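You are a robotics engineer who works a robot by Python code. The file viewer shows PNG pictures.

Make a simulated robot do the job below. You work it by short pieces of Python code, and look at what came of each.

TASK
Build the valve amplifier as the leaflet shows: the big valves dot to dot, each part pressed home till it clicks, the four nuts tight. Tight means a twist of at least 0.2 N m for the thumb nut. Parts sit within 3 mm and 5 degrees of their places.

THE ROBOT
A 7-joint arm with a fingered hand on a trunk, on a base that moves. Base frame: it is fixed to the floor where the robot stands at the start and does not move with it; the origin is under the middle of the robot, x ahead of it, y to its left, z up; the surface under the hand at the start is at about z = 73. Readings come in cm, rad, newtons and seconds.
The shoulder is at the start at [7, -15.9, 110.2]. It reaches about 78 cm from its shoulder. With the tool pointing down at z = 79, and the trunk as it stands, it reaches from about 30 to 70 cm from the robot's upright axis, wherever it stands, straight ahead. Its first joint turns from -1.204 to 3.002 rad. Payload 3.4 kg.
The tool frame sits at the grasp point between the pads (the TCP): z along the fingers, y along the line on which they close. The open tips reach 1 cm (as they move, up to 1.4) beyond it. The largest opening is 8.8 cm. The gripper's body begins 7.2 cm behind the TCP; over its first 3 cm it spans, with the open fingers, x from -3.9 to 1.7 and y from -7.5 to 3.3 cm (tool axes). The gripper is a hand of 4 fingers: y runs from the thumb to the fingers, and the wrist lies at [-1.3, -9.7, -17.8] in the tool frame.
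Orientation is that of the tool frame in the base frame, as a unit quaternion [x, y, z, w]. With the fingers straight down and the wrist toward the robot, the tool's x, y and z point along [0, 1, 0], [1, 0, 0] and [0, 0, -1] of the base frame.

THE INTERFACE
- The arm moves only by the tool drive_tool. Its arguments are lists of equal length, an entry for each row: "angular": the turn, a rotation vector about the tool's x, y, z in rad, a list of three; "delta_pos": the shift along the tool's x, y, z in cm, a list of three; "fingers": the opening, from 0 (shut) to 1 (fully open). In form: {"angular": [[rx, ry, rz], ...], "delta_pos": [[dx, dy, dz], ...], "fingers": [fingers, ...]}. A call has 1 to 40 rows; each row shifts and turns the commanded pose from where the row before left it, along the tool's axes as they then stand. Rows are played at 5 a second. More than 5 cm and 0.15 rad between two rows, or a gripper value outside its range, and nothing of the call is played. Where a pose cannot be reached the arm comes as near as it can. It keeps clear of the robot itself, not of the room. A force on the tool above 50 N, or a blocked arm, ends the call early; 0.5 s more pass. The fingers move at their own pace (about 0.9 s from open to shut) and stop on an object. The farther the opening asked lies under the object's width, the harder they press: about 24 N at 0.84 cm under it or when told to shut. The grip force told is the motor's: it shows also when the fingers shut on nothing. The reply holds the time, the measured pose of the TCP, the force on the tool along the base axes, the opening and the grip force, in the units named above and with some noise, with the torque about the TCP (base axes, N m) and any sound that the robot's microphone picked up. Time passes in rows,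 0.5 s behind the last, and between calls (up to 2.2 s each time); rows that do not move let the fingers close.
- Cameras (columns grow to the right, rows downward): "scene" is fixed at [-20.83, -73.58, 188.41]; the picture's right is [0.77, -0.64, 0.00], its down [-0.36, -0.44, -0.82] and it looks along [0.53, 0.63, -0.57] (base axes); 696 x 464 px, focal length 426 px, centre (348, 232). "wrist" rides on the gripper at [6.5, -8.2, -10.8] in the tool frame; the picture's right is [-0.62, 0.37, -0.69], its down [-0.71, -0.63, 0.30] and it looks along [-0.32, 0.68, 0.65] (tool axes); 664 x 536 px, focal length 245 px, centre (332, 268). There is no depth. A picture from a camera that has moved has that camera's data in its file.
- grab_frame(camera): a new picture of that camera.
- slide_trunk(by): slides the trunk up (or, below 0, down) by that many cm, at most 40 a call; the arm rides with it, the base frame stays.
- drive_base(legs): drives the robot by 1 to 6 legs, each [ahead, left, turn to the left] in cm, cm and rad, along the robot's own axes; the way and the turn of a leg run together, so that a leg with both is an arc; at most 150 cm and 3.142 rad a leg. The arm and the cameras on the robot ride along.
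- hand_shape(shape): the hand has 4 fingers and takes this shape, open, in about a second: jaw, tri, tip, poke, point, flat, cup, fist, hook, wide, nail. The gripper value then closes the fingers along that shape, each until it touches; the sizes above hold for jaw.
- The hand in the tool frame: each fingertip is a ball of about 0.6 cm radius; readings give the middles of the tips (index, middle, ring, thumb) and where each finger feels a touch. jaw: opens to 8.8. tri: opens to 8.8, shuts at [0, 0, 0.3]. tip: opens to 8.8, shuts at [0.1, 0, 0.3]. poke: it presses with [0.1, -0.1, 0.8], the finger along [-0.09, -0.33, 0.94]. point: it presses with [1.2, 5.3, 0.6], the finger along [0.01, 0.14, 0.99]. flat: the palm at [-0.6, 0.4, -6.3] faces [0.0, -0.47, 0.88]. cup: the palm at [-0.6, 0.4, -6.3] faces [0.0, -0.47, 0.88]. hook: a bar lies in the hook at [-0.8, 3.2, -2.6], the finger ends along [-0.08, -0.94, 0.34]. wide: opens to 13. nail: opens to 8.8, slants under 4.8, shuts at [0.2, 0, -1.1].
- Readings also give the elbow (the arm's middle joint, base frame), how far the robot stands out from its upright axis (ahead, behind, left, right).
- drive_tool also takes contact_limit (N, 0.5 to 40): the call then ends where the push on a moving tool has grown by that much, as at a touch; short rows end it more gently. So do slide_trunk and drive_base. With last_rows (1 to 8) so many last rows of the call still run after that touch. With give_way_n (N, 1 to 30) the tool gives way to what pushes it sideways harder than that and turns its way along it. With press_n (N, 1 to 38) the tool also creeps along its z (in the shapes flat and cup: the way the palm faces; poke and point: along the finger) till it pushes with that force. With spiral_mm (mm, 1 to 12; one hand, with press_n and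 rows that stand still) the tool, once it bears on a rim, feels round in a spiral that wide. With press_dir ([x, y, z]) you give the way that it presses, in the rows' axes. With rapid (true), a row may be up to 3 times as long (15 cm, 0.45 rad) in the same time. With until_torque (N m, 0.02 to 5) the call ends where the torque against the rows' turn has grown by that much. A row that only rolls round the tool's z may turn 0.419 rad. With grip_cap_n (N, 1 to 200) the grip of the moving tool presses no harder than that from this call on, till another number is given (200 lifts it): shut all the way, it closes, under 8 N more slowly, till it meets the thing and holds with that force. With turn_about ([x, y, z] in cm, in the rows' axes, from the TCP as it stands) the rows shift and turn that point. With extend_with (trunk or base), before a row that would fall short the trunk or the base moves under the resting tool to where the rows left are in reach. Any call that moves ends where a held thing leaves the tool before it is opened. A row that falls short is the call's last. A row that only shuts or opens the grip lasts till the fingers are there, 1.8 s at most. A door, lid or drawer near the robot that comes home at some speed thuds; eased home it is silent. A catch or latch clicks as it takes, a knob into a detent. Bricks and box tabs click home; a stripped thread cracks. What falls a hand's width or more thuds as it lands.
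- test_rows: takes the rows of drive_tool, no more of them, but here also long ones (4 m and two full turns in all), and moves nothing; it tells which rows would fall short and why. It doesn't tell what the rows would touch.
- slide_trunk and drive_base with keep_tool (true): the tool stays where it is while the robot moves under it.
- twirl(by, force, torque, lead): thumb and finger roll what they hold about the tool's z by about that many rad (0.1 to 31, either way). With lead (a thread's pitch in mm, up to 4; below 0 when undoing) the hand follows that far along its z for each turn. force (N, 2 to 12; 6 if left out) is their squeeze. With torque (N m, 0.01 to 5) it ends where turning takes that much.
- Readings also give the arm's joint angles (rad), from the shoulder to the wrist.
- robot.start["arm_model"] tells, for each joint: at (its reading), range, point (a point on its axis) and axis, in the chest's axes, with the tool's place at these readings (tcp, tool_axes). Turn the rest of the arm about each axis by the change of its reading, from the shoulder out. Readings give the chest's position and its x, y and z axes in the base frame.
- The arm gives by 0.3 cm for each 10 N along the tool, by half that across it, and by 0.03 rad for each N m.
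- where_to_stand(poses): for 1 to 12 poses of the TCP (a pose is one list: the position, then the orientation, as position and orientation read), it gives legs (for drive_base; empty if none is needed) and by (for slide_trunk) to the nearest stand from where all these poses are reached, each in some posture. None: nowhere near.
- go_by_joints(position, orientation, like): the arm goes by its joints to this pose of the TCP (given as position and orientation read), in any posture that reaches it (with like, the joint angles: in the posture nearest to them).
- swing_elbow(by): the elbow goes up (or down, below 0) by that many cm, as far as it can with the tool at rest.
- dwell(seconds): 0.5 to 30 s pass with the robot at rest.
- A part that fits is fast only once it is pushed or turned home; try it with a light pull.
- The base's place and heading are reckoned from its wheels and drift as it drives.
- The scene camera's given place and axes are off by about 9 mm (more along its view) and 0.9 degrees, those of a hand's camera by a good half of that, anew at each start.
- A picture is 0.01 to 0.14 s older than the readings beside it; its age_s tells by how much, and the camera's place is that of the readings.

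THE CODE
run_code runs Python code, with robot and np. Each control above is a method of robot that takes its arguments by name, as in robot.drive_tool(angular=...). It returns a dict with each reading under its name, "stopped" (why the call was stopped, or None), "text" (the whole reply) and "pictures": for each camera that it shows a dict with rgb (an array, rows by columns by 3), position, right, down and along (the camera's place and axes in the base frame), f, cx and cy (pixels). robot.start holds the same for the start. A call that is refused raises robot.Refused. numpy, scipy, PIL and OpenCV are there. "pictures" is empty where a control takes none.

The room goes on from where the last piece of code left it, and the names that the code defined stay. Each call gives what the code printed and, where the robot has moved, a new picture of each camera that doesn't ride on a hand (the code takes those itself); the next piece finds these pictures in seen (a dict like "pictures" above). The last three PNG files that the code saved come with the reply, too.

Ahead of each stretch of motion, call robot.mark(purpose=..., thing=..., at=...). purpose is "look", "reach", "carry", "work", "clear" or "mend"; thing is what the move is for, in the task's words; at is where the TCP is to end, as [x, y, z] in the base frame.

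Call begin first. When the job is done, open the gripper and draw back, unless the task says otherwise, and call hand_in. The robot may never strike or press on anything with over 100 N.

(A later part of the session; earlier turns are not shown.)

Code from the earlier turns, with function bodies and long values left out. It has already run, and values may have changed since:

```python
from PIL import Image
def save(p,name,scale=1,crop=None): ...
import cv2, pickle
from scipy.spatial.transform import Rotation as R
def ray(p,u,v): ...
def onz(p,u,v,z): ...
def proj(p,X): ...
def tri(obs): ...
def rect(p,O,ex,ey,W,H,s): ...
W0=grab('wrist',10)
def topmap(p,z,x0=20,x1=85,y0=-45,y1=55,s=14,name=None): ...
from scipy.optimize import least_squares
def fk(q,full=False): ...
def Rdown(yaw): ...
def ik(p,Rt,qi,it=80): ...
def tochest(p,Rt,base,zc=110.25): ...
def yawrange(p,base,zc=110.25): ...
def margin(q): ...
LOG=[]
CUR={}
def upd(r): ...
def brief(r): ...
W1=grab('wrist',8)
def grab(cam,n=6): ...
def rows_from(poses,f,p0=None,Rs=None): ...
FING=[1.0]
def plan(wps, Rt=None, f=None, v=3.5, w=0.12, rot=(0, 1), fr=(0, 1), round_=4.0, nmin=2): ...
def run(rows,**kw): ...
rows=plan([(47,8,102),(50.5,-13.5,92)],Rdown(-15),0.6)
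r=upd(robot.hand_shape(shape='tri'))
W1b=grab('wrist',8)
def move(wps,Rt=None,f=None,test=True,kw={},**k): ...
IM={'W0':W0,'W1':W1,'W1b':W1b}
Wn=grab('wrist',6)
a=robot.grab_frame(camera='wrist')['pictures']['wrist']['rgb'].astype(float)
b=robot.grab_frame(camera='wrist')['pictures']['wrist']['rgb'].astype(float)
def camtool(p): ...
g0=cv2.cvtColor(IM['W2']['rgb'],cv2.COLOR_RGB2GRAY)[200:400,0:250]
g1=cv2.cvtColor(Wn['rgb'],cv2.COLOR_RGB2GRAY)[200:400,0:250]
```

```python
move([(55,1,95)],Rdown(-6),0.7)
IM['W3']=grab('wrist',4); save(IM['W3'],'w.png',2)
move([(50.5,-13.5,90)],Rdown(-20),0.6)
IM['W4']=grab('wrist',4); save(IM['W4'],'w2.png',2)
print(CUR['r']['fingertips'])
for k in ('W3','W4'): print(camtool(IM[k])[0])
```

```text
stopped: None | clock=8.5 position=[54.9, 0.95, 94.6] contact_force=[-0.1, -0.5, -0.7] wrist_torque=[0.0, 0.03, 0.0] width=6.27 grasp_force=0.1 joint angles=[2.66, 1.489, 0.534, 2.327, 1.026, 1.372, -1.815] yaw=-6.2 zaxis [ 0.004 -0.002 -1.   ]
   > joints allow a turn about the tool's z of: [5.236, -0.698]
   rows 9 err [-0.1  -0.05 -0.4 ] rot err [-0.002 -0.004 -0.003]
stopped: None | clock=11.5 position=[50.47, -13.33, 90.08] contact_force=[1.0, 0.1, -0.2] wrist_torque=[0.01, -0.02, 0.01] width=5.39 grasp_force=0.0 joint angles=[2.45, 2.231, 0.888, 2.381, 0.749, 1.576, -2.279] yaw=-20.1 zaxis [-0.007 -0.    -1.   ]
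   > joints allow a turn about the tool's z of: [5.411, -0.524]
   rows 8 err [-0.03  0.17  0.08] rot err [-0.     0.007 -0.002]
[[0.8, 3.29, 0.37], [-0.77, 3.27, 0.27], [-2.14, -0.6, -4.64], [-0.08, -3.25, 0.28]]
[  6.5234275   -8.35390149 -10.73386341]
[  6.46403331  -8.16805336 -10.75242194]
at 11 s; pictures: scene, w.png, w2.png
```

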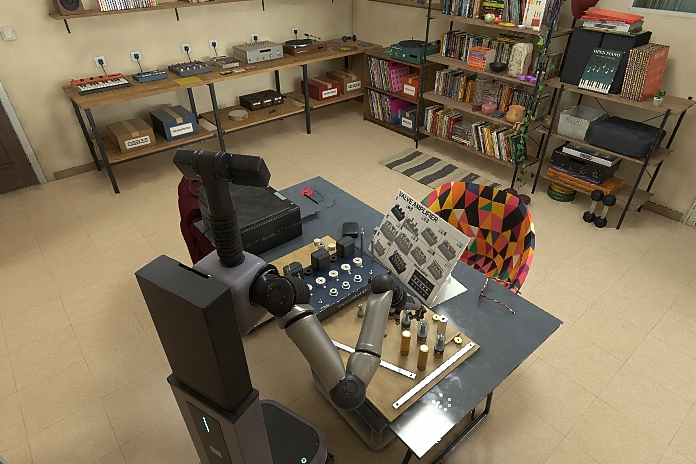

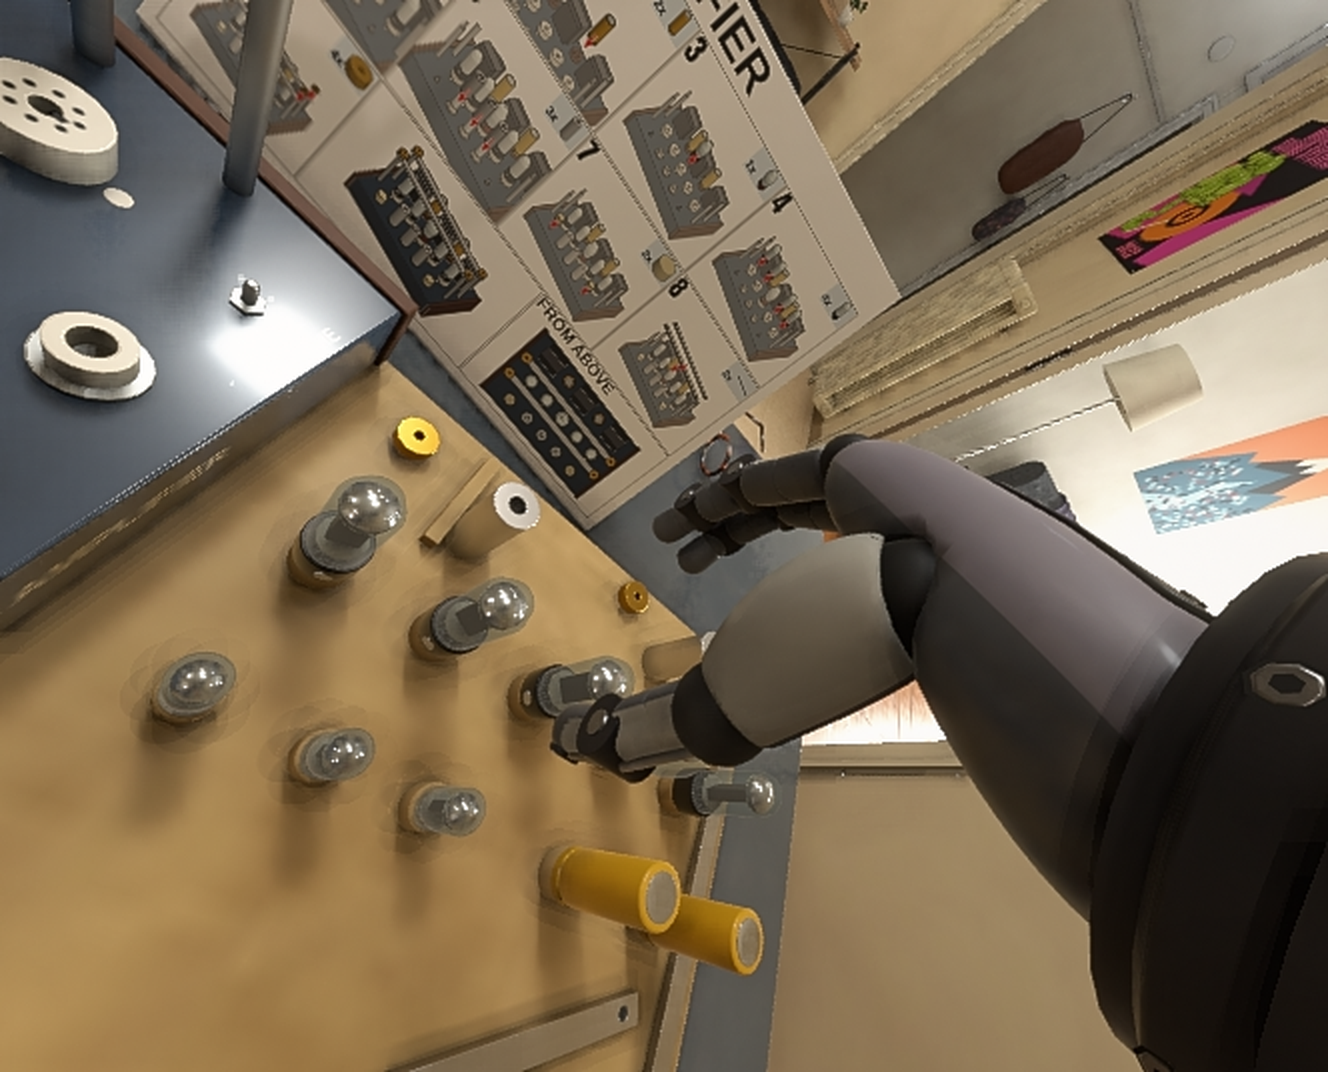

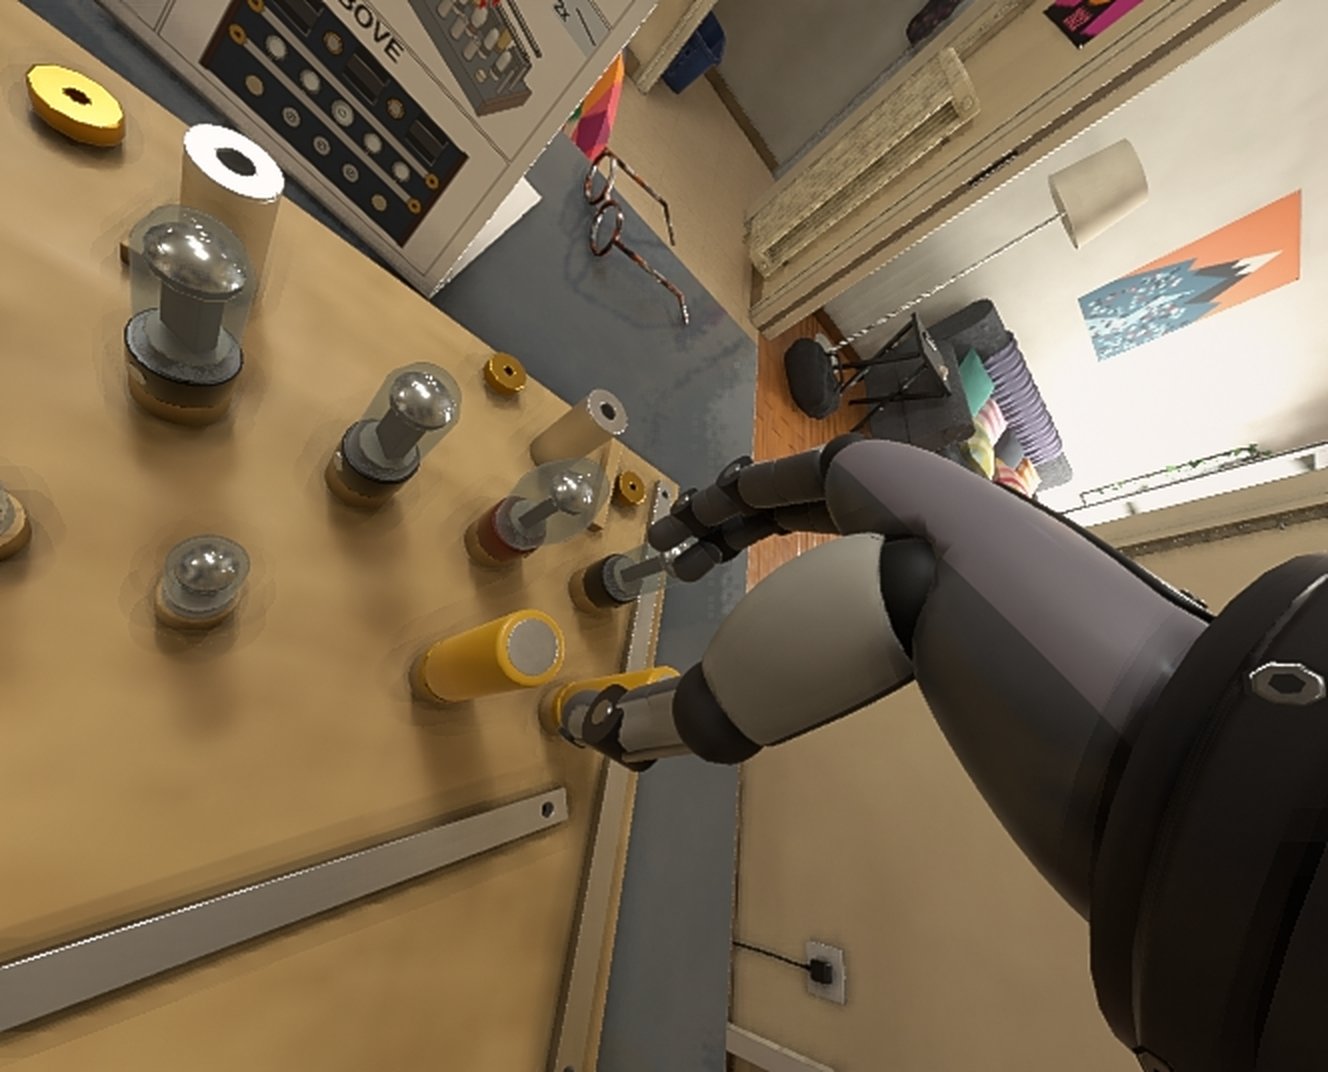

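```python
from scipy.ndimage import map_coordinates, gaussian_filter
from scipy.sparse import lil_matrix
W0['tp']=np.array(robot.start['position']);W0['tR']=R.from_quat(robot.start['orientation']).as_matrix()
def rect(p,O,ex,ey,W,H,s):
    xs,ys=np.meshgrid((np.arange(int(W*s))+.5)/s,(np.arange(int(H*s))+.5)/s)
    X=np.array(O)+xs[...,None]*np.array(ex)+ys[...,None]*np.array(ey)
    uv=proj(p,X).astype(np.float32)-0.5
    return np.clip(cv2.remap(np.asarray(p['rgb']).astype(np.float32),uv[...,0],uv[...,1],cv2.INTER_CUBIC),0,255).astype(np.uint8)
ks=['W0','W1','W1b','W2','W3','W4']
MN_t=np.mean([camtool(IM[k])[0] for k in ks],0);MN_R=R.from_matrix(np.array([camtool(IM[k])[1] for k in ks])).mean().as_matrix()
print(MN_t,[np.round(R.from_matrix(MN_R.T@camtool(IM[k])[1]).as_rotvec(),4) for k in ks])
def toolmeas(p):
    Rc=R.from_matrix(np.stack([p['right'],p['down'],p['along']],1)).as_matrix()
    Rt=R.from_matrix(np.array([Rc@MN_R.T,p['tR']])).mean().as_matrix()
    return (p['tp']+p['position']-Rt@MN_t)/2,Rt
def mkcam(p,t,Rc):
    q={k:p[k] for k in ('rgb','f','cx','cy')};q.update(position=t,right=Rc[:,0],down=Rc[:,1],along=Rc[:,2]);return q
OBS={'W0':dict(B2=(10,444),B3=(134,394),B4=(230,355),B5=(304,325),s1=(149,540),s2=(243,484),s3=(315,440),n1=(460,484),n2=(595,601),n3=(649,677),h1=(514,531),h2=(642,641),rAf=(554,867),rBn=(521,1034),cR=(633,817),C2=(118,258)),
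'W1':dict(B1=(278,866),B2=(384,788),B3=(461,728),B4=(523,682),B5=(572,645),s1=(438,874),s2=(504,807),C1=(320,687),n4=(508,509),h3=(433,481),k1=(466,468),k2=(406,410),n2=(718,895),h1=(678,838),h2=(766,970),n3=(756,998)),
'W2':dict(B2=(18,738),B3=(206,626),B4=(333,551),B5=(423,497),s1=(190,860),s2=(325,740),s3=(420,657),C2=(218,432),h3=(94,230),k1=(210,252),k2=(65,146),n1=(562,658),n2=(697,797),h2=(762,871),n3=(754,900)),
'W3':dict(B5=(44,106),s3=(91,342),n1=(418,436),h1=(517,505),n2=(636,597),cL=(661,897),cR=(748,940),rAf=(623,1014)),
'W4':dict(n1=(76,96),h1=(235,161),n2=(507,372),h2=(607,411),n3=(631,488),cL=(533,647),rAf=(547,809))}
names=sorted({n for o in OBS.values() for n in o});names=[n for n in names if sum(n in o for o in OBS.values())>1]
X0={n:tri([(IM[k],o[n][0]/2,o[n][1]/2) for k,o in OBS.items() if n in o])[0] for n in names}
ims=list(OBS)
TM={k:toolmeas(IM[k]) for k in ims}
def unpack(x):
    Mt=MN_t+x[:3];MR=MN_R@R.from_rotvec(x[3:6]).as_matrix()
    cams={}
    for i,k in enumerate(ims):
        d=x[6+6*i:12+6*i];t,Rt=TM[k];t=t+d[:3];Rt=R.from_rotvec(d[3:]).as_matrix()@Rt
        cams[k]=mkcam(IM[k],t+Rt@Mt,Rt@MR)
    return Mt,MR,cams,dict(zip(names,x[6+6*len(ims):].reshape(-1,3)))
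def resid(x):
    Mt,MR,cams,X=unpack(x);r=[x[:3]/0.4,x[3:6]/0.007]
    for i,k in enumerate(ims):
        s=np.array([.06,.06,.06,.0015,.0015,.0015]) if k!='W0' else np.array([.5,.5,.06,.0015,.0015,.01])
        r.append(x[6+6*i:12+6*i]/s)
        for n,uv in OBS[k].items():
            if n in X: r.append((proj(cams[k],X[n])-np.array(uv)/2)/0.5)
    return np.concatenate(r)
x=np.r_[np.zeros(6+6*len(ims)),np.concatenate([X0[n] for n in names])]
sol=least_squares(resid,x,loss='soft_l1');Mt,MR,CAMS,X=unpack(sol.x)
cov=np.linalg.inv(sol.jac.T@sol.jac)
print('mount',np.round(sol.x[:6],4),np.round(np.sqrt(np.diag(cov))[:6],4),'cost',sol.cost,len(sol.fun))
for i,k in enumerate(ims): print(k,np.round(sol.x[6+6*i:12+6*i],4))
for n in names: print(n,np.round(X[n],2))
print(CUR['r']['elbow'])
```

```text
Traceback (most recent call last):
  File "code13", line 11, in <module>
    MN_t=np.mean([camtool(IM[k])[0] for k in ks],0);MN_R=R.from_matrix(np.array([camtool(IM[k])[1] for k in ks])).mean().as_matrix()
                  ~~~~~~~^^^^^^^
  File "code11", line 6, in camtool
    return p['tR'].T@(p['position']-p['tp']),p['tR'].T@Rc
           ~^^^^^^
KeyError: 'tR'
at 11 s; pictures: none, as the robot has not moved
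```

```python
W1['tp']=np.array([46.58,31.84,110.9]);W1['tR']=R.from_quat([0.57,0.821,0.0,-0.001]).as_matrix()
ks=['W0','W1','W1b','W2','W3','W4']
MN_t=np.mean([camtool(IM[k])[0] for k in ks],0);MN_R=R.from_matrix(np.array([camtool(IM[k])[1] for k in ks])).mean().as_matrix()
print(MN_t,[np.round(R.from_matrix(MN_R.T@camtool(IM[k])[1]).as_rotvec(),4) for k in ks])
def toolmeas(p):
    Rc=R.from_matrix(np.stack([p['right'],p['down'],p['along']],1)).as_matrix()
    Rt=R.from_matrix(np.array([Rc@MN_R.T,p['tR']])).mean().as_matrix()
    return (p['tp']+p['position']-Rt@MN_t)/2,Rt
def mkcam(p,t,Rc):
    q={k:p[k] for k in ('rgb','f','cx','cy')};q.update(position=t,right=Rc[:,0],down=Rc[:,1],along=Rc[:,2]);return q
OBS={'W0':dict(B2=(10,444),B3=(134,394),B4=(230,355),B5=(304,325),s1=(149,540),s2=(243,484),s3=(315,440),n1=(460,484),n2=(595,601),n3=(649,677),h1=(514,531),h2=(642,641),rAf=(554,867),rBn=(521,1034),cR=(633,817),C2=(118,258)),
'W1':dict(B1=(278,866),B2=(384,788),B3=(461,728),B4=(523,682),B5=(572,645),s1=(438,874),s2=(504,807),C1=(320,687),n4=(508,509),h3=(433,481),k1=(466,468),k2=(406,410),n2=(718,895),h1=(678,838),h2=(766,970),n3=(756,998)),
'W2':dict(B2=(18,738),B3=(206,626),B4=(333,551),B5=(423,497),s1=(190,860),s2=(325,740),s3=(420,657),C2=(218,432),h3=(94,230),k1=(210,252),k2=(65,146),n1=(562,658),n2=(697,797),h2=(762,871),n3=(754,900)),
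'W3':dict(B5=(44,106),s3=(91,342),n1=(418,436),h1=(517,505),n2=(636,597),cL=(661,897),cR=(748,940),rAf=(623,1014)),
'W4':dict(n1=(76,96),h1=(235,161),n2=(507,372),h2=(607,411),n3=(631,488),cL=(533,647),rAf=(547,809))}
names=sorted({n for o in OBS.values() for n in o});names=[n for n in names if sum(n in o for o in OBS.values())>1]
X0={n:tri([(IM[k],o[n][0]/2,o[n][1]/2) for k,o in OBS.items() if n in o])[0] for n in names}
ims=list(OBS)
TM={k:toolmeas(IM[k]) for k in ims}
def unpack(x):
    Mt=MN_t+x[:3];MR=MN_R@R.from_rotvec(x[3:6]).as_matrix()
    cams={}
    for i,k in enumerate(ims):
        d=x[6+6*i:12+6*i];t,Rt=TM[k];t=t+d[:3];Rt=R.from_rotvec(d[3:]).as_matrix()@Rt
        cams[k]=mkcam(IM[k],t+Rt@Mt,Rt@MR)
    return Mt,MR,cams,dict(zip(names,x[6+6*len(ims):].reshape(-1,3)))
def resid(x):
    Mt,MR,cams,X=unpack(x);r=[x[:3]/0.4,x[3:6]/0.007]
    for i,k in enumerate(ims):
        s=np.array([.06,.06,.06,.0015,.0015,.0015]) if k!='W0' else np.array([.5,.5,.06,.0015,.0015,.01])
        r.append(x[6+6*i:12+6*i]/s)
        for n,uv in OBS[k].items():
            if n in X: r.append((proj(cams[k],X[n])-np.array(uv)/2)/0.5)
    return np.concatenate(r)
x=np.r_[np.zeros(6+6*len(ims)),np.concatenate([X0[n] for n in names])]
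sol=least_squares(resid,x,loss='soft_l1');Mt,MR,CAMS,X=unpack(sol.x)
cov=np.linalg.inv(sol.jac.T@sol.jac)
print('mount',np.round(sol.x[:6],4),np.round(np.sqrt(np.diag(cov))[:6],4),'cost',sol.cost,len(sol.fun))
for i,k in enumerate(ims): print(k,np.round(sol.x[6+6*i:12+6*i],4))
for n in names: print(n,np.round(X[n],2))
print(CUR['r']['elbow'])
```

```text
[  6.48543281  -8.26458668 -10.77923483] [array([ 0.0015, -0.0012,  0.001 ]), array([-0.0015,  0.0013, -0.0009]), array([-0.0025, -0.    , -0.002 ]), array([ 0.0004, -0.0001,  0.0005]), array([ 0.0027, -0.0005,  0.0011]), array([-0.0006,  0.0006,  0.0003])]
mount [-0.438  -0.336   0.0064  0.0076  0.0066 -0.0027] [0.4851 0.3837 0.3997 0.0057 0.0059 0.0052] cost 16.711013941160104 152
W0 [-0.1342 -0.043   0.0194  0.0003 -0.0004  0.0043]
W1 [-0.0179 -0.0125  0.0114 -0.0005  0.0005 -0.0021]
W2 [ 0.0608 -0.0241 -0.0635  0.0001 -0.0006 -0.    ]
W3 [-0.0005  0.0812  0.0302  0.0008 -0.0003  0.0005]
W4 [-0.0251 -0.0134 -0.0134 -0.0009  0.0006  0.0011]
B2 [45.12 25.93 82.34]
B3 [51.17 26.1  82.23]
B4 [57.24 26.19 82.39]
B5 [63.32 26.33 82.34]
C2 [57.07 34.03 81.98]
cL [ 50.39 -13.39  83.73]
cR [ 50.65 -21.38  83.32]
h1 [64.61  3.43 81.22]
h2 [ 66.52 -15.    81.21]
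h3 [59.19 45.16 81.48]
k1 [65.77 46.8  76.79]
k2 [63.28 54.17 76.16]
n1 [67.61 10.06 75.78]
n2 [ 69.69 -10.    75.56]
n3 [ 67.19 -21.44  76.01]
rAf [ 45.48 -21.24  75.11]
s1 [45.53 18.6  81.88]
s2 [51.39 18.74 81.74]
s3 [57.06 18.82 82.16]
[17.2, -24.72, 97.41]
at 11 s; pictures: none, as the robot has not moved
```

```python
def toolcam(p,Mt_=None,MR_=None): return mkcam(p,Mt if Mt_ is None else Mt_,MR if MR_ is None else MR_)
def zoom(cam,box,s,draw=None,gamma=1.0):
    x0,y0,x1,y1=box
    im=np.clip(cam['rgb'][y0:y1,x0:x1],0,255)
    im=(255*(im/255)**gamma).astype(np.float32)
    im=np.clip(cv2.resize(im,None,fx=s,fy=s,interpolation=cv2.INTER_CUBIC),0,255).astype(np.uint8).copy()
    for item in (draw or []):
        P,col=item
        uv=(proj(cam,np.atleast_2d(P))-[x0,y0])*s-0.5
        if len(uv)==1: cv2.drawMarker(im,tuple(int(round(a)) for a in uv[0]),col,cv2.MARKER_CROSS,9,1)
        else:
            for a in uv: cv2.circle(im,tuple(int(round(b)) for b in a),1,col,-1)
    return im
def circ(c,r,n=48,Rm=None):
    a=np.arange(n)*2*np.pi/n;v=np.stack([np.cos(a),np.sin(a),0*a],1)*r
    return np.array(c)+(v if Rm is None else v@Rm.T)
def ball(cam,c,r,n=40):
    d=np.array(c)-cam['position'];d/=np.linalg.norm(d);e=np.cross(d,[0,0,1.]);e/=np.linalg.norm(e);g=np.cross(d,e)
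    return circ(c,r,n,np.stack([e,g,d],1))
def sv(im,name): Image.fromarray(im).save(name)
out=[]
for k,box in (('W4',(255,220,385,400)),('W1b',(255,230,385,410))):
    p=IM[k];c=toolcam(p);cn=toolcam(p,MN_t,MN_R)
    dr=[(ball(c,t,0.6),(255,0,0)) for t in np.array(p['tips'])[[0,1,3]]]+[(ball(cn,t,0.6),(0,255,0)) for t in []]
    im=zoom(c,box,6,dr,0.6)
    for t in np.array(p['tips'])[[0,1,3]]:
        for a in (proj(cn,ball(cn,t,0.6))-box[:2])*6: cv2.circle(im,(int(a[0]),int(a[1])),1,(0,255,0),-1)
    out.append(im)
sv(np.hstack(out),'a.png')
```

```text
at 11 s; pictures: a.png
```

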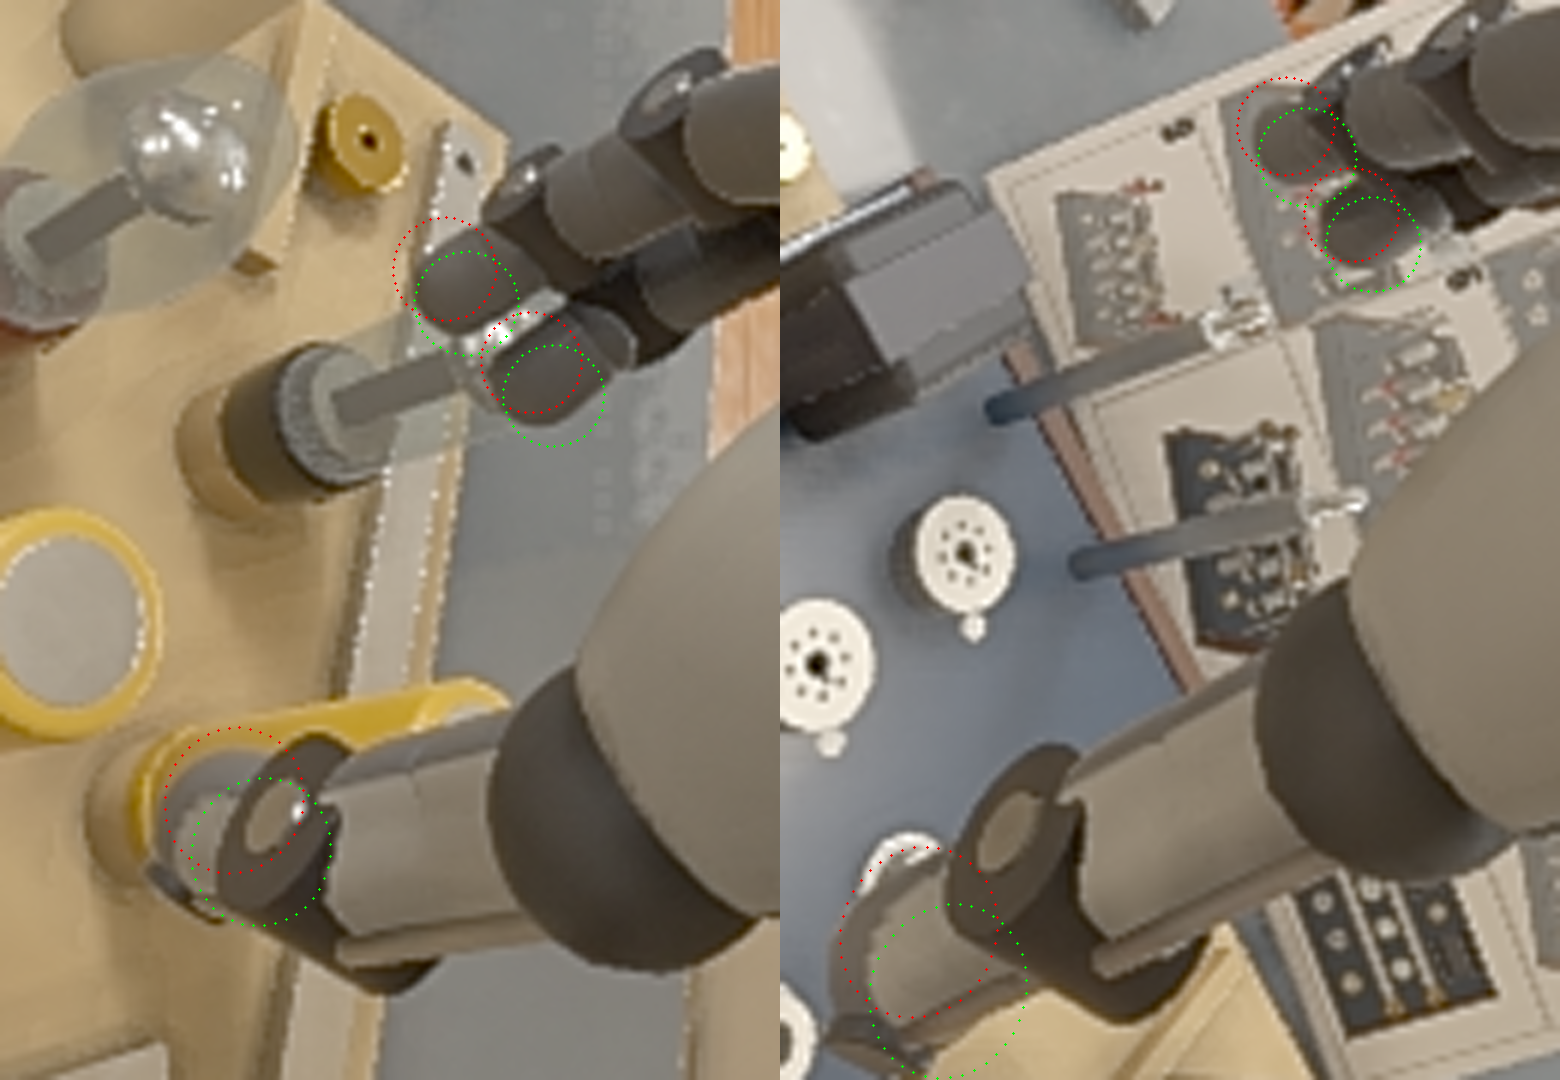

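```python
def samp(img,uv):
    return np.stack([map_coordinates(img[...,c],[uv[...,1]-0.5,uv[...,0]-0.5],order=3,mode='nearest',prefilter=False) for c in range(3)],-1)
def edges(cam,P,nrm,rng=2.5):
    # P image points, nrm unit normals -> offsets of strongest colour edge
    s=np.arange(-rng-1,rng+1.01,0.25)
    prof=samp(cam['rgb'],P[:,None]+s[None,:,None]*nrm[:,None])
    g=np.linalg.norm(prof[:,2:]-prof[:,:-2],axis=-1);ss=s[1:-1]
    wg=g*np.exp(-0.5*(ss/(rng*1.0))**2)
    i=wg.argmax(1);off=[];st=[]
    for k,j in enumerate(i):
        while 0<j<len(ss)-1 and max(g[k,j-1],g[k,j+1])>g[k,j]: j=j-1 if g[k,j-1]>g[k,j+1] else j+1
        if 0<j<len(ss)-1:
            a,b,c=g[k,j-1:j+2];off.append(ss[j]+0.25*0.5*(a-c)/(a-2*b+c-1e-9));st.append(b)
        else: off.append(0);st.append(0)
    return np.array(off),np.array(st)
def fitcirc(cam,c,r,rng=2.5,n=72,Rm=None,arc=None,fixr=False,its=3,minst=3):
    c=np.array(c,float);H,W=cam['rgb'].shape[:2]
    nz=np.array([0,0,1.]) if Rm is None else Rm[:,2]
    e=np.eye(3) if Rm is None else Rm
    for it in range(its):
        P=proj(cam,circ(c,r,n,Rm));T=np.roll(P,-1,0)-np.roll(P,1,0);N=np.stack([T[:,1],-T[:,0]],1);N/=np.linalg.norm(N,axis=1)[:,None]
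        off,st=edges(cam,P,N,rng if it==0 else max(1.2,rng/2))
        ok=(st>minst)&(P[:,0]>2)&(P[:,0]<W-2)&(P[:,1]>2)&(P[:,1]<H-2)
        if arc is not None: ok&=((np.arange(n)*360/n-arc[0])%360)<=((arc[1]-arc[0])%360)
        if ok.sum()<8: return None
        Q=P+off[:,None]*N
        def f(d):
            return ((proj(cam,circ(c+e[:,0]*d[0]+e[:,1]*d[1],r+(0 if fixr else d[2]),n,Rm))-Q)*N).sum(1)[ok]
        s=least_squares(f,np.zeros(3),loss='cauchy',f_scale=0.3)
        c=c+e[:,0]*s.x[0]+e[:,1]*s.x[1];r=r+(0 if fixr else s.x[2])
    inl=(np.abs(s.fun)<0.5).sum()/n
    return dict(c=c,r=r,uv=proj(cam,c),inl=inl,rms=np.sqrt(np.mean(np.minimum(s.fun**2,0.25))),Q=Q[ok],d=np.linalg.norm(c-cam['position']))
RAD=dict(B=1.8,s=1.2,n=1.15,h=1.4,k=1.25,c=1.0,C=1.5)
# first radii
def sheet(items,name,S=160,cols=9):
    tiles=[]
    for lab,cam,c,r,dr in items:
        P=proj(cam,circ(c,r*1.5));m=P.mean(0);h=max(np.ptp(P[:,0]),np.ptp(P[:,1]))/2+1
        M=np.array([[2*h/S,0,m[0]-h-0.5+h/S],[0,2*h/S,m[1]-h-0.5+h/S]])
        im=np.clip(cv2.warpAffine(cam['rgb'].astype(np.float32),M,(S,S),flags=cv2.INTER_CUBIC|cv2.WARP_INVERSE_MAP),0,255).astype(np.uint8)
        for pts,col in dr:
            for a in (proj(cam,np.atleast_2d(pts))-(m-h))*S/(2*h): 
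                if 0<=a[0]<S and 0<=a[1]<S: im[max(0,int(a[1])-1):int(a[1])+1,max(0,int(a[0])-1):int(a[0])+1]=col
        cv2.putText(im,lab,(2,12),0,0.42,(0,255,0),1);tiles.append(im)
    while len(tiles)%cols: tiles.append(np.zeros((S,S,3),np.uint8))
    sv(np.vstack([np.hstack(tiles[i:i+cols]) for i in range(0,len(tiles),cols)]),name)
for k in ims:
    for n,uv in OBS[k].items():
        if n not in X:
            z={'B':82.3,'C':82,'n':75.8,'r':75.1}[n[0]];X[n]=onz(CAMS[k],uv[0]/2,uv[1]/2,z)
items=[];FIT={}
for k in ims:
    for n,uv in OBS[k].items():
        if n[0] not in RAD: continue
        c=onz(CAMS[k],uv[0]/2,uv[1]/2,X[n][2]);f=fitcirc(CAMS[k],c,RAD[n[0]],3)
        if f is None: continue
        FIT[k,n]=f;items.append((f"{k} {n} {f['r']:.2f} {f['inl']:.1f}",CAMS[k],f['c'],f['r'],[(circ(f['c'],f['r'],24),(255,0,0)),(f['c'],(255,0,0))]))
sheet(items,'a.png')
```

```text
at 11 s; pictures: a.png
```

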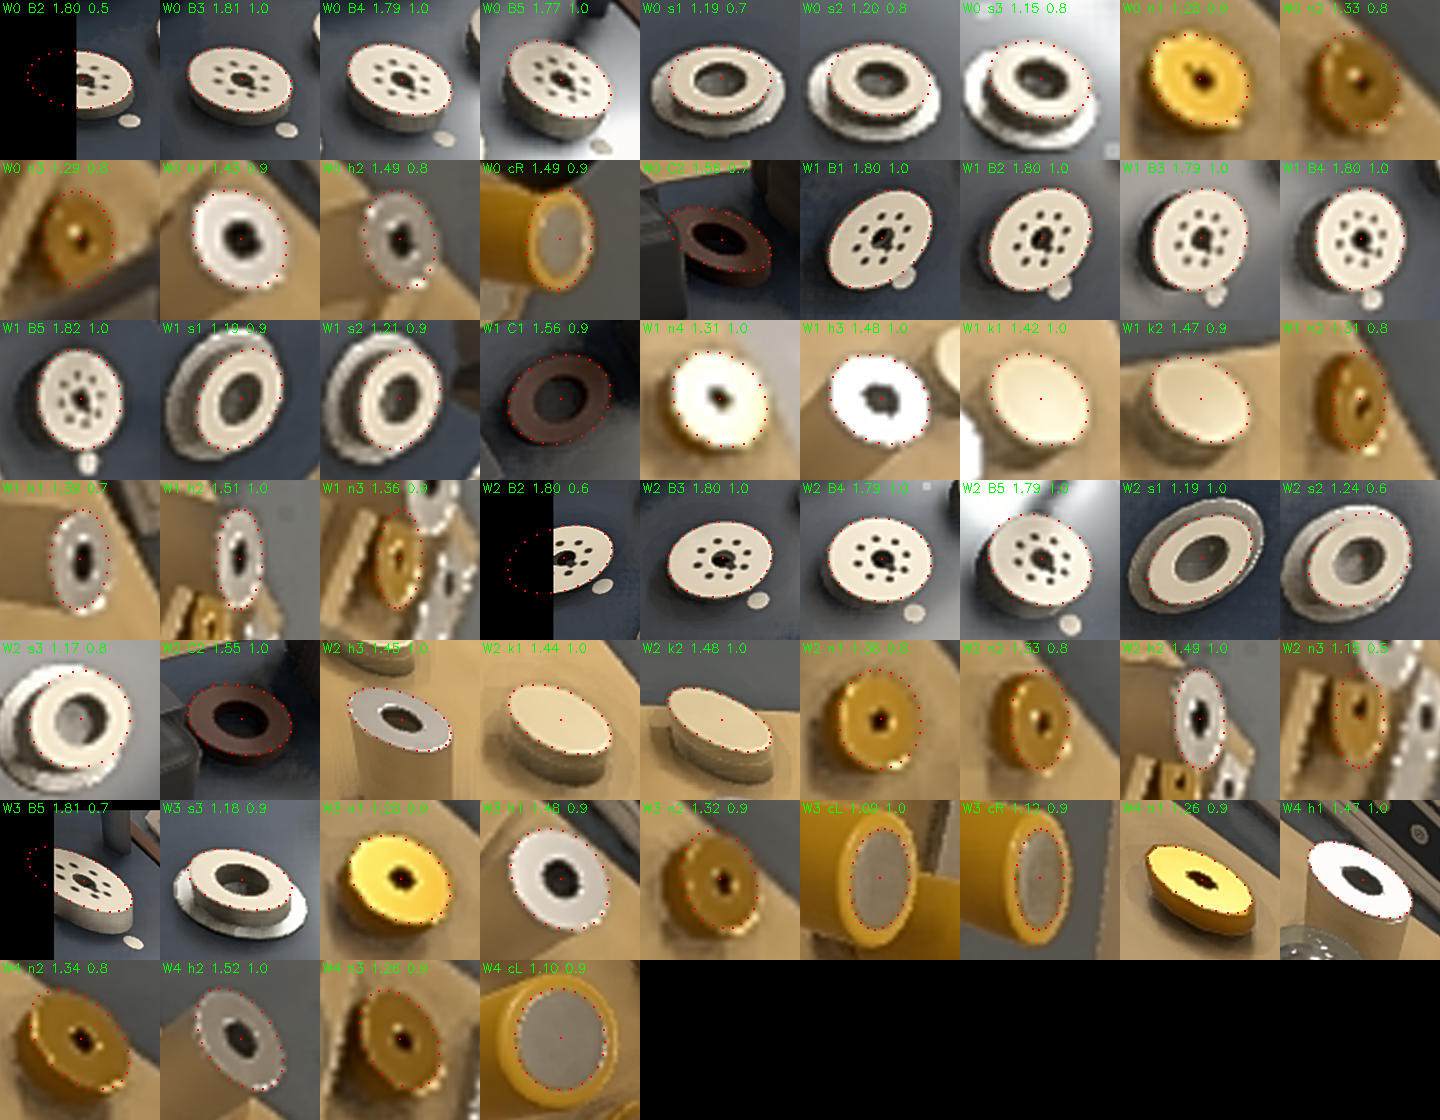

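```python
OB=[]  # (image,name,uv,sigma)
for (k,n),f in FIT.items():
    if f['inl']<0.55 and n[0]!='B': continue
    sg={'B':0.15,'s':0.25,'n':0.45,'h':0.3,'k':0.3,'c':0.25,'C':0.25}[n[0]]*(1 if f['inl']>0.85 else 2)
    if (k,n)==('W2','n3'): continue
    OB.append((k,n,f['uv'],sg))
for k in ims:
    for n in ('rAf','rBn'):
        if n in OBS[k]: OB.append((k,n,np.array(OBS[k][n])/2,0.6))
TIPOB=[(IM['W4']['tips'][0],np.array([463,283])/6+[255,220],1.5),(IM['W4']['tips'][1],np.array([538,375])/6+[255,220],1.5),(IM['W4']['tips'][3],np.array([228,845])/6+[255,220],3),
(W1b['tips'][0],np.array([520,140])/6+[255,230],1.5),(W1b['tips'][1],np.array([585,218])/6+[255,230],1.5),(W1b['tips'][3],np.array([125,965])/6+[255,230],3)]
STANCE={k:1 for k in IM};STANCE['W0']=0;REFST=1
BAS=dict(m=np.zeros(6),d={},X=dict(X),st={})
SAMEZ=[['B1','B2','B3','B4','B5'],['s1','s2','s3'],['n1','n2','n3','n4'],['h1','h2','h3'],['k1','k2'],['cL','cR'],['C1','C2']]
EXTRA=[]
def stfix(s,t,Rt):
    Rz=R.from_euler('z',s[2]).as_matrix();c=np.array([50,15,0.]);return Rz@(t-c)+c+[s[0],s[1],0],Rz@Rt
def ba(verbose=True):
    global Mt,MR,CAMS,X,TOOLS
    iks=sorted({o[0] for o in OB});ns=sorted({o[1] for o in OB});sts=sorted({STANCE[k] for k in iks}-{REFST})
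    TMm={k:toolmeas(IM[k]) for k in iks}
    ii={k:i for i,k in enumerate(iks)};ni={n:i for i,n in enumerate(ns)}
    oi=np.array([ii[o[0]] for o in OB]);on=np.array([ni[o[1]] for o in OB]);ouv=np.array([o[2] for o in OB]);osg=np.array([o[3] for o in OB])
    t0=np.array([TMm[k][0] for k in iks]);R0_=np.array([TMm[k][1] for k in iks]);si=np.array([sts.index(STANCE[k])+1 if STANCE[k] in sts else 0 for k in iks])
    Xi=np.array([BAS['X'][n] for n in ns]);nI=len(iks);nN=len(ns)
    x0=np.r_[BAS['m'],np.concatenate([BAS['d'].get(k,np.zeros(6)) for k in iks]),Xi.ravel(),np.concatenate([BAS['st'].get(s,np.zeros(3)) for s in sts]+[np.zeros(0)])]
    tp=np.array([t[0] for t in TIPOB]);tuv=np.array([t[1] for t in TIPOB]);tsg=np.array([t[2] for t in TIPOB])
    def un(x):
        m=x[:6];d=x[6:6+6*nI].reshape(-1,6);Xx=x[6+6*nI:6+6*nI+3*nN].reshape(-1,3);s=np.vstack([np.zeros(3),x[6+6*nI+3*nN:].reshape(-1,3)])
        Rz=R.from_rotvec(s[si,2:3]*[0,0,1]).as_matrix();c=np.array([50,15,0.])
        t=np.einsum('nij,nj->ni',Rz,t0+d[:,:3]-c)+c+np.c_[s[si,:2],np.zeros(nI)];Rt=Rz@R.from_rotvec(d[:,3:]).as_matrix()@R0_
        return m,d,Xx,s,t,Rt,MN_t+m[:3],MN_R@R.from_rotvec(m[3:]).as_matrix()
    def res(x):
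        m,d,Xx,s,t,Rt,mt,mR=un(x)
        ct=t+Rt@mt;cR=Rt@mR
        v=np.einsum('nji,nj->ni',cR[oi],Xx[on]-ct[oi]);e=(v[:,:2]/v[:,2:]*244.7+[332,268]-ouv)/osg[:,None]
        v=(tp-mt)@mR;e2=(v[:,:2]/v[:,2:]*244.7+[332,268]-tuv)/tsg[:,None]
        r=[e.ravel(),e2.ravel(),m[:3]/0.35,m[3:]/0.006,(d/[.06,.06,.06,.0013,.0013,.0013]).ravel(),(s[1:]/[.6,.6,.012]).ravel(),((Xx-Xi)/3).ravel()]
        for g in SAMEZ:
            z=np.array([Xx[ni[n],2] for n in g if n in ni])
            if len(z)>1: r.append((z-z.mean())/0.01)
        for fn in EXTRA: r.append(np.atleast_1d(fn(lambda n:Xx[ni[n]],lambda k:(t[ii[k]],Rt[ii[k]]))))
        return np.concatenate(r)
    sol=least_squares(res,x0,loss='soft_l1',f_scale=1.5,x_scale='jac',max_nfev=40)
    m,d,Xx,s,t,Rt,Mt,MR=un(sol.x)
    BAS['m']=m;BAS['d'].update({k:d[i] for i,k in enumerate(iks)});BAS['X'].update({n:Xx[i] for i,n in enumerate(ns)});BAS['st'].update({a:s[i+1] for i,a in enumerate(sts)})
    X=BAS['X'];CAMS.update({k:mkcam(IM[k],t[i]+Rt[i]@Mt,Rt[i]@MR) for i,k in enumerate(iks)});TOOLS={k:(t[i],Rt[i]) for i,k in enumerate(iks)}
    sd=np.sqrt(np.diag(np.linalg.pinv(sol.jac.T@sol.jac)))
    print('mount',np.round(m,4),'sd',np.round(sd[:6],4),'cost %.1f n %d'%(sol.cost,2*len(OB)),'stances',{a:np.round(b,3) for a,b in BAS['st'].items()})
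    e=sol.fun[:2*len(OB)].reshape(-1,2)
    print('outliers',[(o[0],o[1],np.round(a*o[3],1).tolist()) for o,a in zip(OB,e) if np.abs(a).max()>3])
    if verbose:
        for i,k in enumerate(iks): print(k,np.round(d[i],4))
        for i,n in enumerate(ns): print(n,np.round(Xx[i],2),np.round(sd[6+6*nI+3*i:9+6*nI+3*i],2))
ba()
```

```text
mount [-0.3501 -0.0592  0.1996  0.0056  0.0052 -0.005 ] sd [0.0771 0.1237 0.1302 0.0021 0.0029 0.0023] cost 12.4 n 122 stances {0: array([-0.101, -0.001,  0.004])}
outliers []
W0 [-0.001  -0.      0.0275  0.0004 -0.0004  0.0001]
W1 [-0.0275 -0.0109  0.0128 -0.0001  0.0002 -0.0004]
W2 [ 0.0682 -0.0406 -0.0729 -0.0002 -0.0003 -0.0001]
W3 [-0.0019  0.073   0.0304  0.0004 -0.0003 -0.0001]
W4 [-0.0289 -0.0094 -0.0089 -0.0006  0.0004  0.0009]
B1 [39.18 25.9  81.99] [0.15 0.09 0.18]
B2 [45.28 26.02 81.99] [0.15 0.08 0.18]
B3 [51.39 26.14 81.99] [0.16 0.08 0.18]
B4 [57.5  26.27 81.99] [0.17 0.09 0.18]
B5 [63.61 26.4  81.99] [0.19 0.1  0.18]
C1 [45.15 33.8  81.48] [0.18 0.09 0.34]
C2 [57.4  34.1  81.48] [0.22 0.15 0.34]
cL [ 50.6  -13.35  83.61] [0.12 0.15 0.21]
cR [ 50.72 -20.83  83.61] [0.12 0.19 0.21]
h1 [64.88  3.38 80.95] [0.16 0.12 0.18]
h2 [ 66.77 -15.1   80.95] [0.17 0.17 0.18]
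h3 [59.49 45.35 80.95] [0.21 0.12 0.18]
k1 [66.19 47.   76.21] [0.25 0.13 0.23]
k2 [63.44 54.07 76.21] [0.25 0.15 0.23]
n1 [67.87 10.04 75.48] [0.2  0.13 0.21]
n2 [69.96 -9.96 75.48] [0.2  0.19 0.21]
n3 [ 67.77 -21.71  75.48] [0.2  0.23 0.21]
n4 [68.95 41.58 75.48] [0.28 0.15 0.21]
rAf [ 45.69 -21.14  75.07] [0.12 0.29 0.39]
rBn [ 35.17 -25.55  75.02] [0.17 1.81 2.4 ]
s1 [45.73 18.62 81.86] [0.14 0.09 0.19]
s2 [51.57 18.73 81.86] [0.15 0.09 0.19]
s3 [57.35 18.85 81.86] [0.16 0.1  0.19]
at 11 s; pictures: none, as the robot has not moved
```

```python
def sideview(cam,c,z0,z1,w=5,s=50,grid=True,gamma=0.7):
    # picture rectified on the vertical plane through c that faces the camera
    c=np.array(c,float);d=c[:2]-cam['position'][:2];d/=np.linalg.norm(d);ex=np.array([d[1],-d[0],0])
    im=rect(cam,np.r_[c[:2],z1]-ex*w/2,ex,[0,0,-1],w,z1-z0,s)
    im=(255*(im/255.)**gamma).astype(np.uint8).copy()
    if grid:
        for z in range(int(np.ceil(z0)),int(z1)+1):
            v=int((z1-z)*s);cv2.line(im,(0,v),(8,v),(255,0,0),1);cv2.putText(im,str(z),(9,v+4),0,0.35,(255,0,0),1)
        for v in range(0,im.shape[0],10): im[v,int(w/2*s)]=(0,255,0)
    return im
def upright(cam,c,half=7,S=600,gamma=0.7,draw=None):
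    # virtual camera at the same place looking at c, with the vertical upright
    c=np.array(c,float);a=c-cam['position'];D=np.linalg.norm(a);a/=D
    rt=np.cross(a,[0,0,1.]);rt/=np.linalg.norm(rt);dn=np.cross(a,rt)
    hw,hh=half if isinstance(half,tuple) else (half,half)
    s=S/(2*hh)
    im=rect(cam,c-rt*hw-dn*hh,rt,dn,2*hw,2*hh,s);im=(255*(im/255.)**gamma).astype(np.uint8).copy()
    vc=dict(position=cam['position'],right=rt,down=dn,along=a,f=D*s,cx=hw*s,cy=hh*s)
    for P,col in (draw or []):
        uv=proj(vc,np.atleast_2d(P))
        for b in uv:
            if len(uv)==1: cv2.drawMarker(im,(int(b[0]),int(b[1])),col,cv2.MARKER_CROSS,9,1)
            elif 1<=b[0]<im.shape[1] and 1<=b[1]<im.shape[0]: im[int(b[1])-1:int(b[1])+1,int(b[0])-1:int(b[0])+1]=col
    return im,vc
RED=(255,0,0);GRN=(0,255,0);BLU=(0,120,255)
c=X['cL'];dr=[(circ([c[0],c[1],83.3],1.5),RED),(circ([c[0],c[1],76],1.5),GRN),(circ([c[0],c[1],74.6],1.5),BLU)]
sv(np.hstack([upright(CAMS[k],[c[0],c[1],79],(3,5.5),800,draw=dr)[0] for k in ('W3','W4')]+[upright(CAMS['W3'],[c[0],c[1],79],(3,5.5),800)[0]]),'a.png')
topmap(CAMS['W4'],74.6,x0=40,x1=75,y0=-30,y1=12,s=32,name='b.png');
Lc=tri([(CAMS['W3'],587/2,530/2),(CAMS['W4'],432/2,298/2),(CAMS['W1'],700/2,828/2)]);print(Lc)
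print(tri([(CAMS['W1'],456/2,390/2),(CAMS['W2'],186/2,141/2),(CAMS['W0'],44/2,28/2)]))
```

```text
(array([73.6062554 , -4.18787079, 73.13311323]), [array([ 0.6, -0.3]), array([ 0.1, -0.3]), array([-0.6,  0.2])])
(array([71.1263054 , 56.5606149 , 74.06412483]), [array([ 0.2, -0.1]), array([-0.3,  0.1]), array([-0. ,  0.1])])
at 11 s; pictures: a.png, b.png
```

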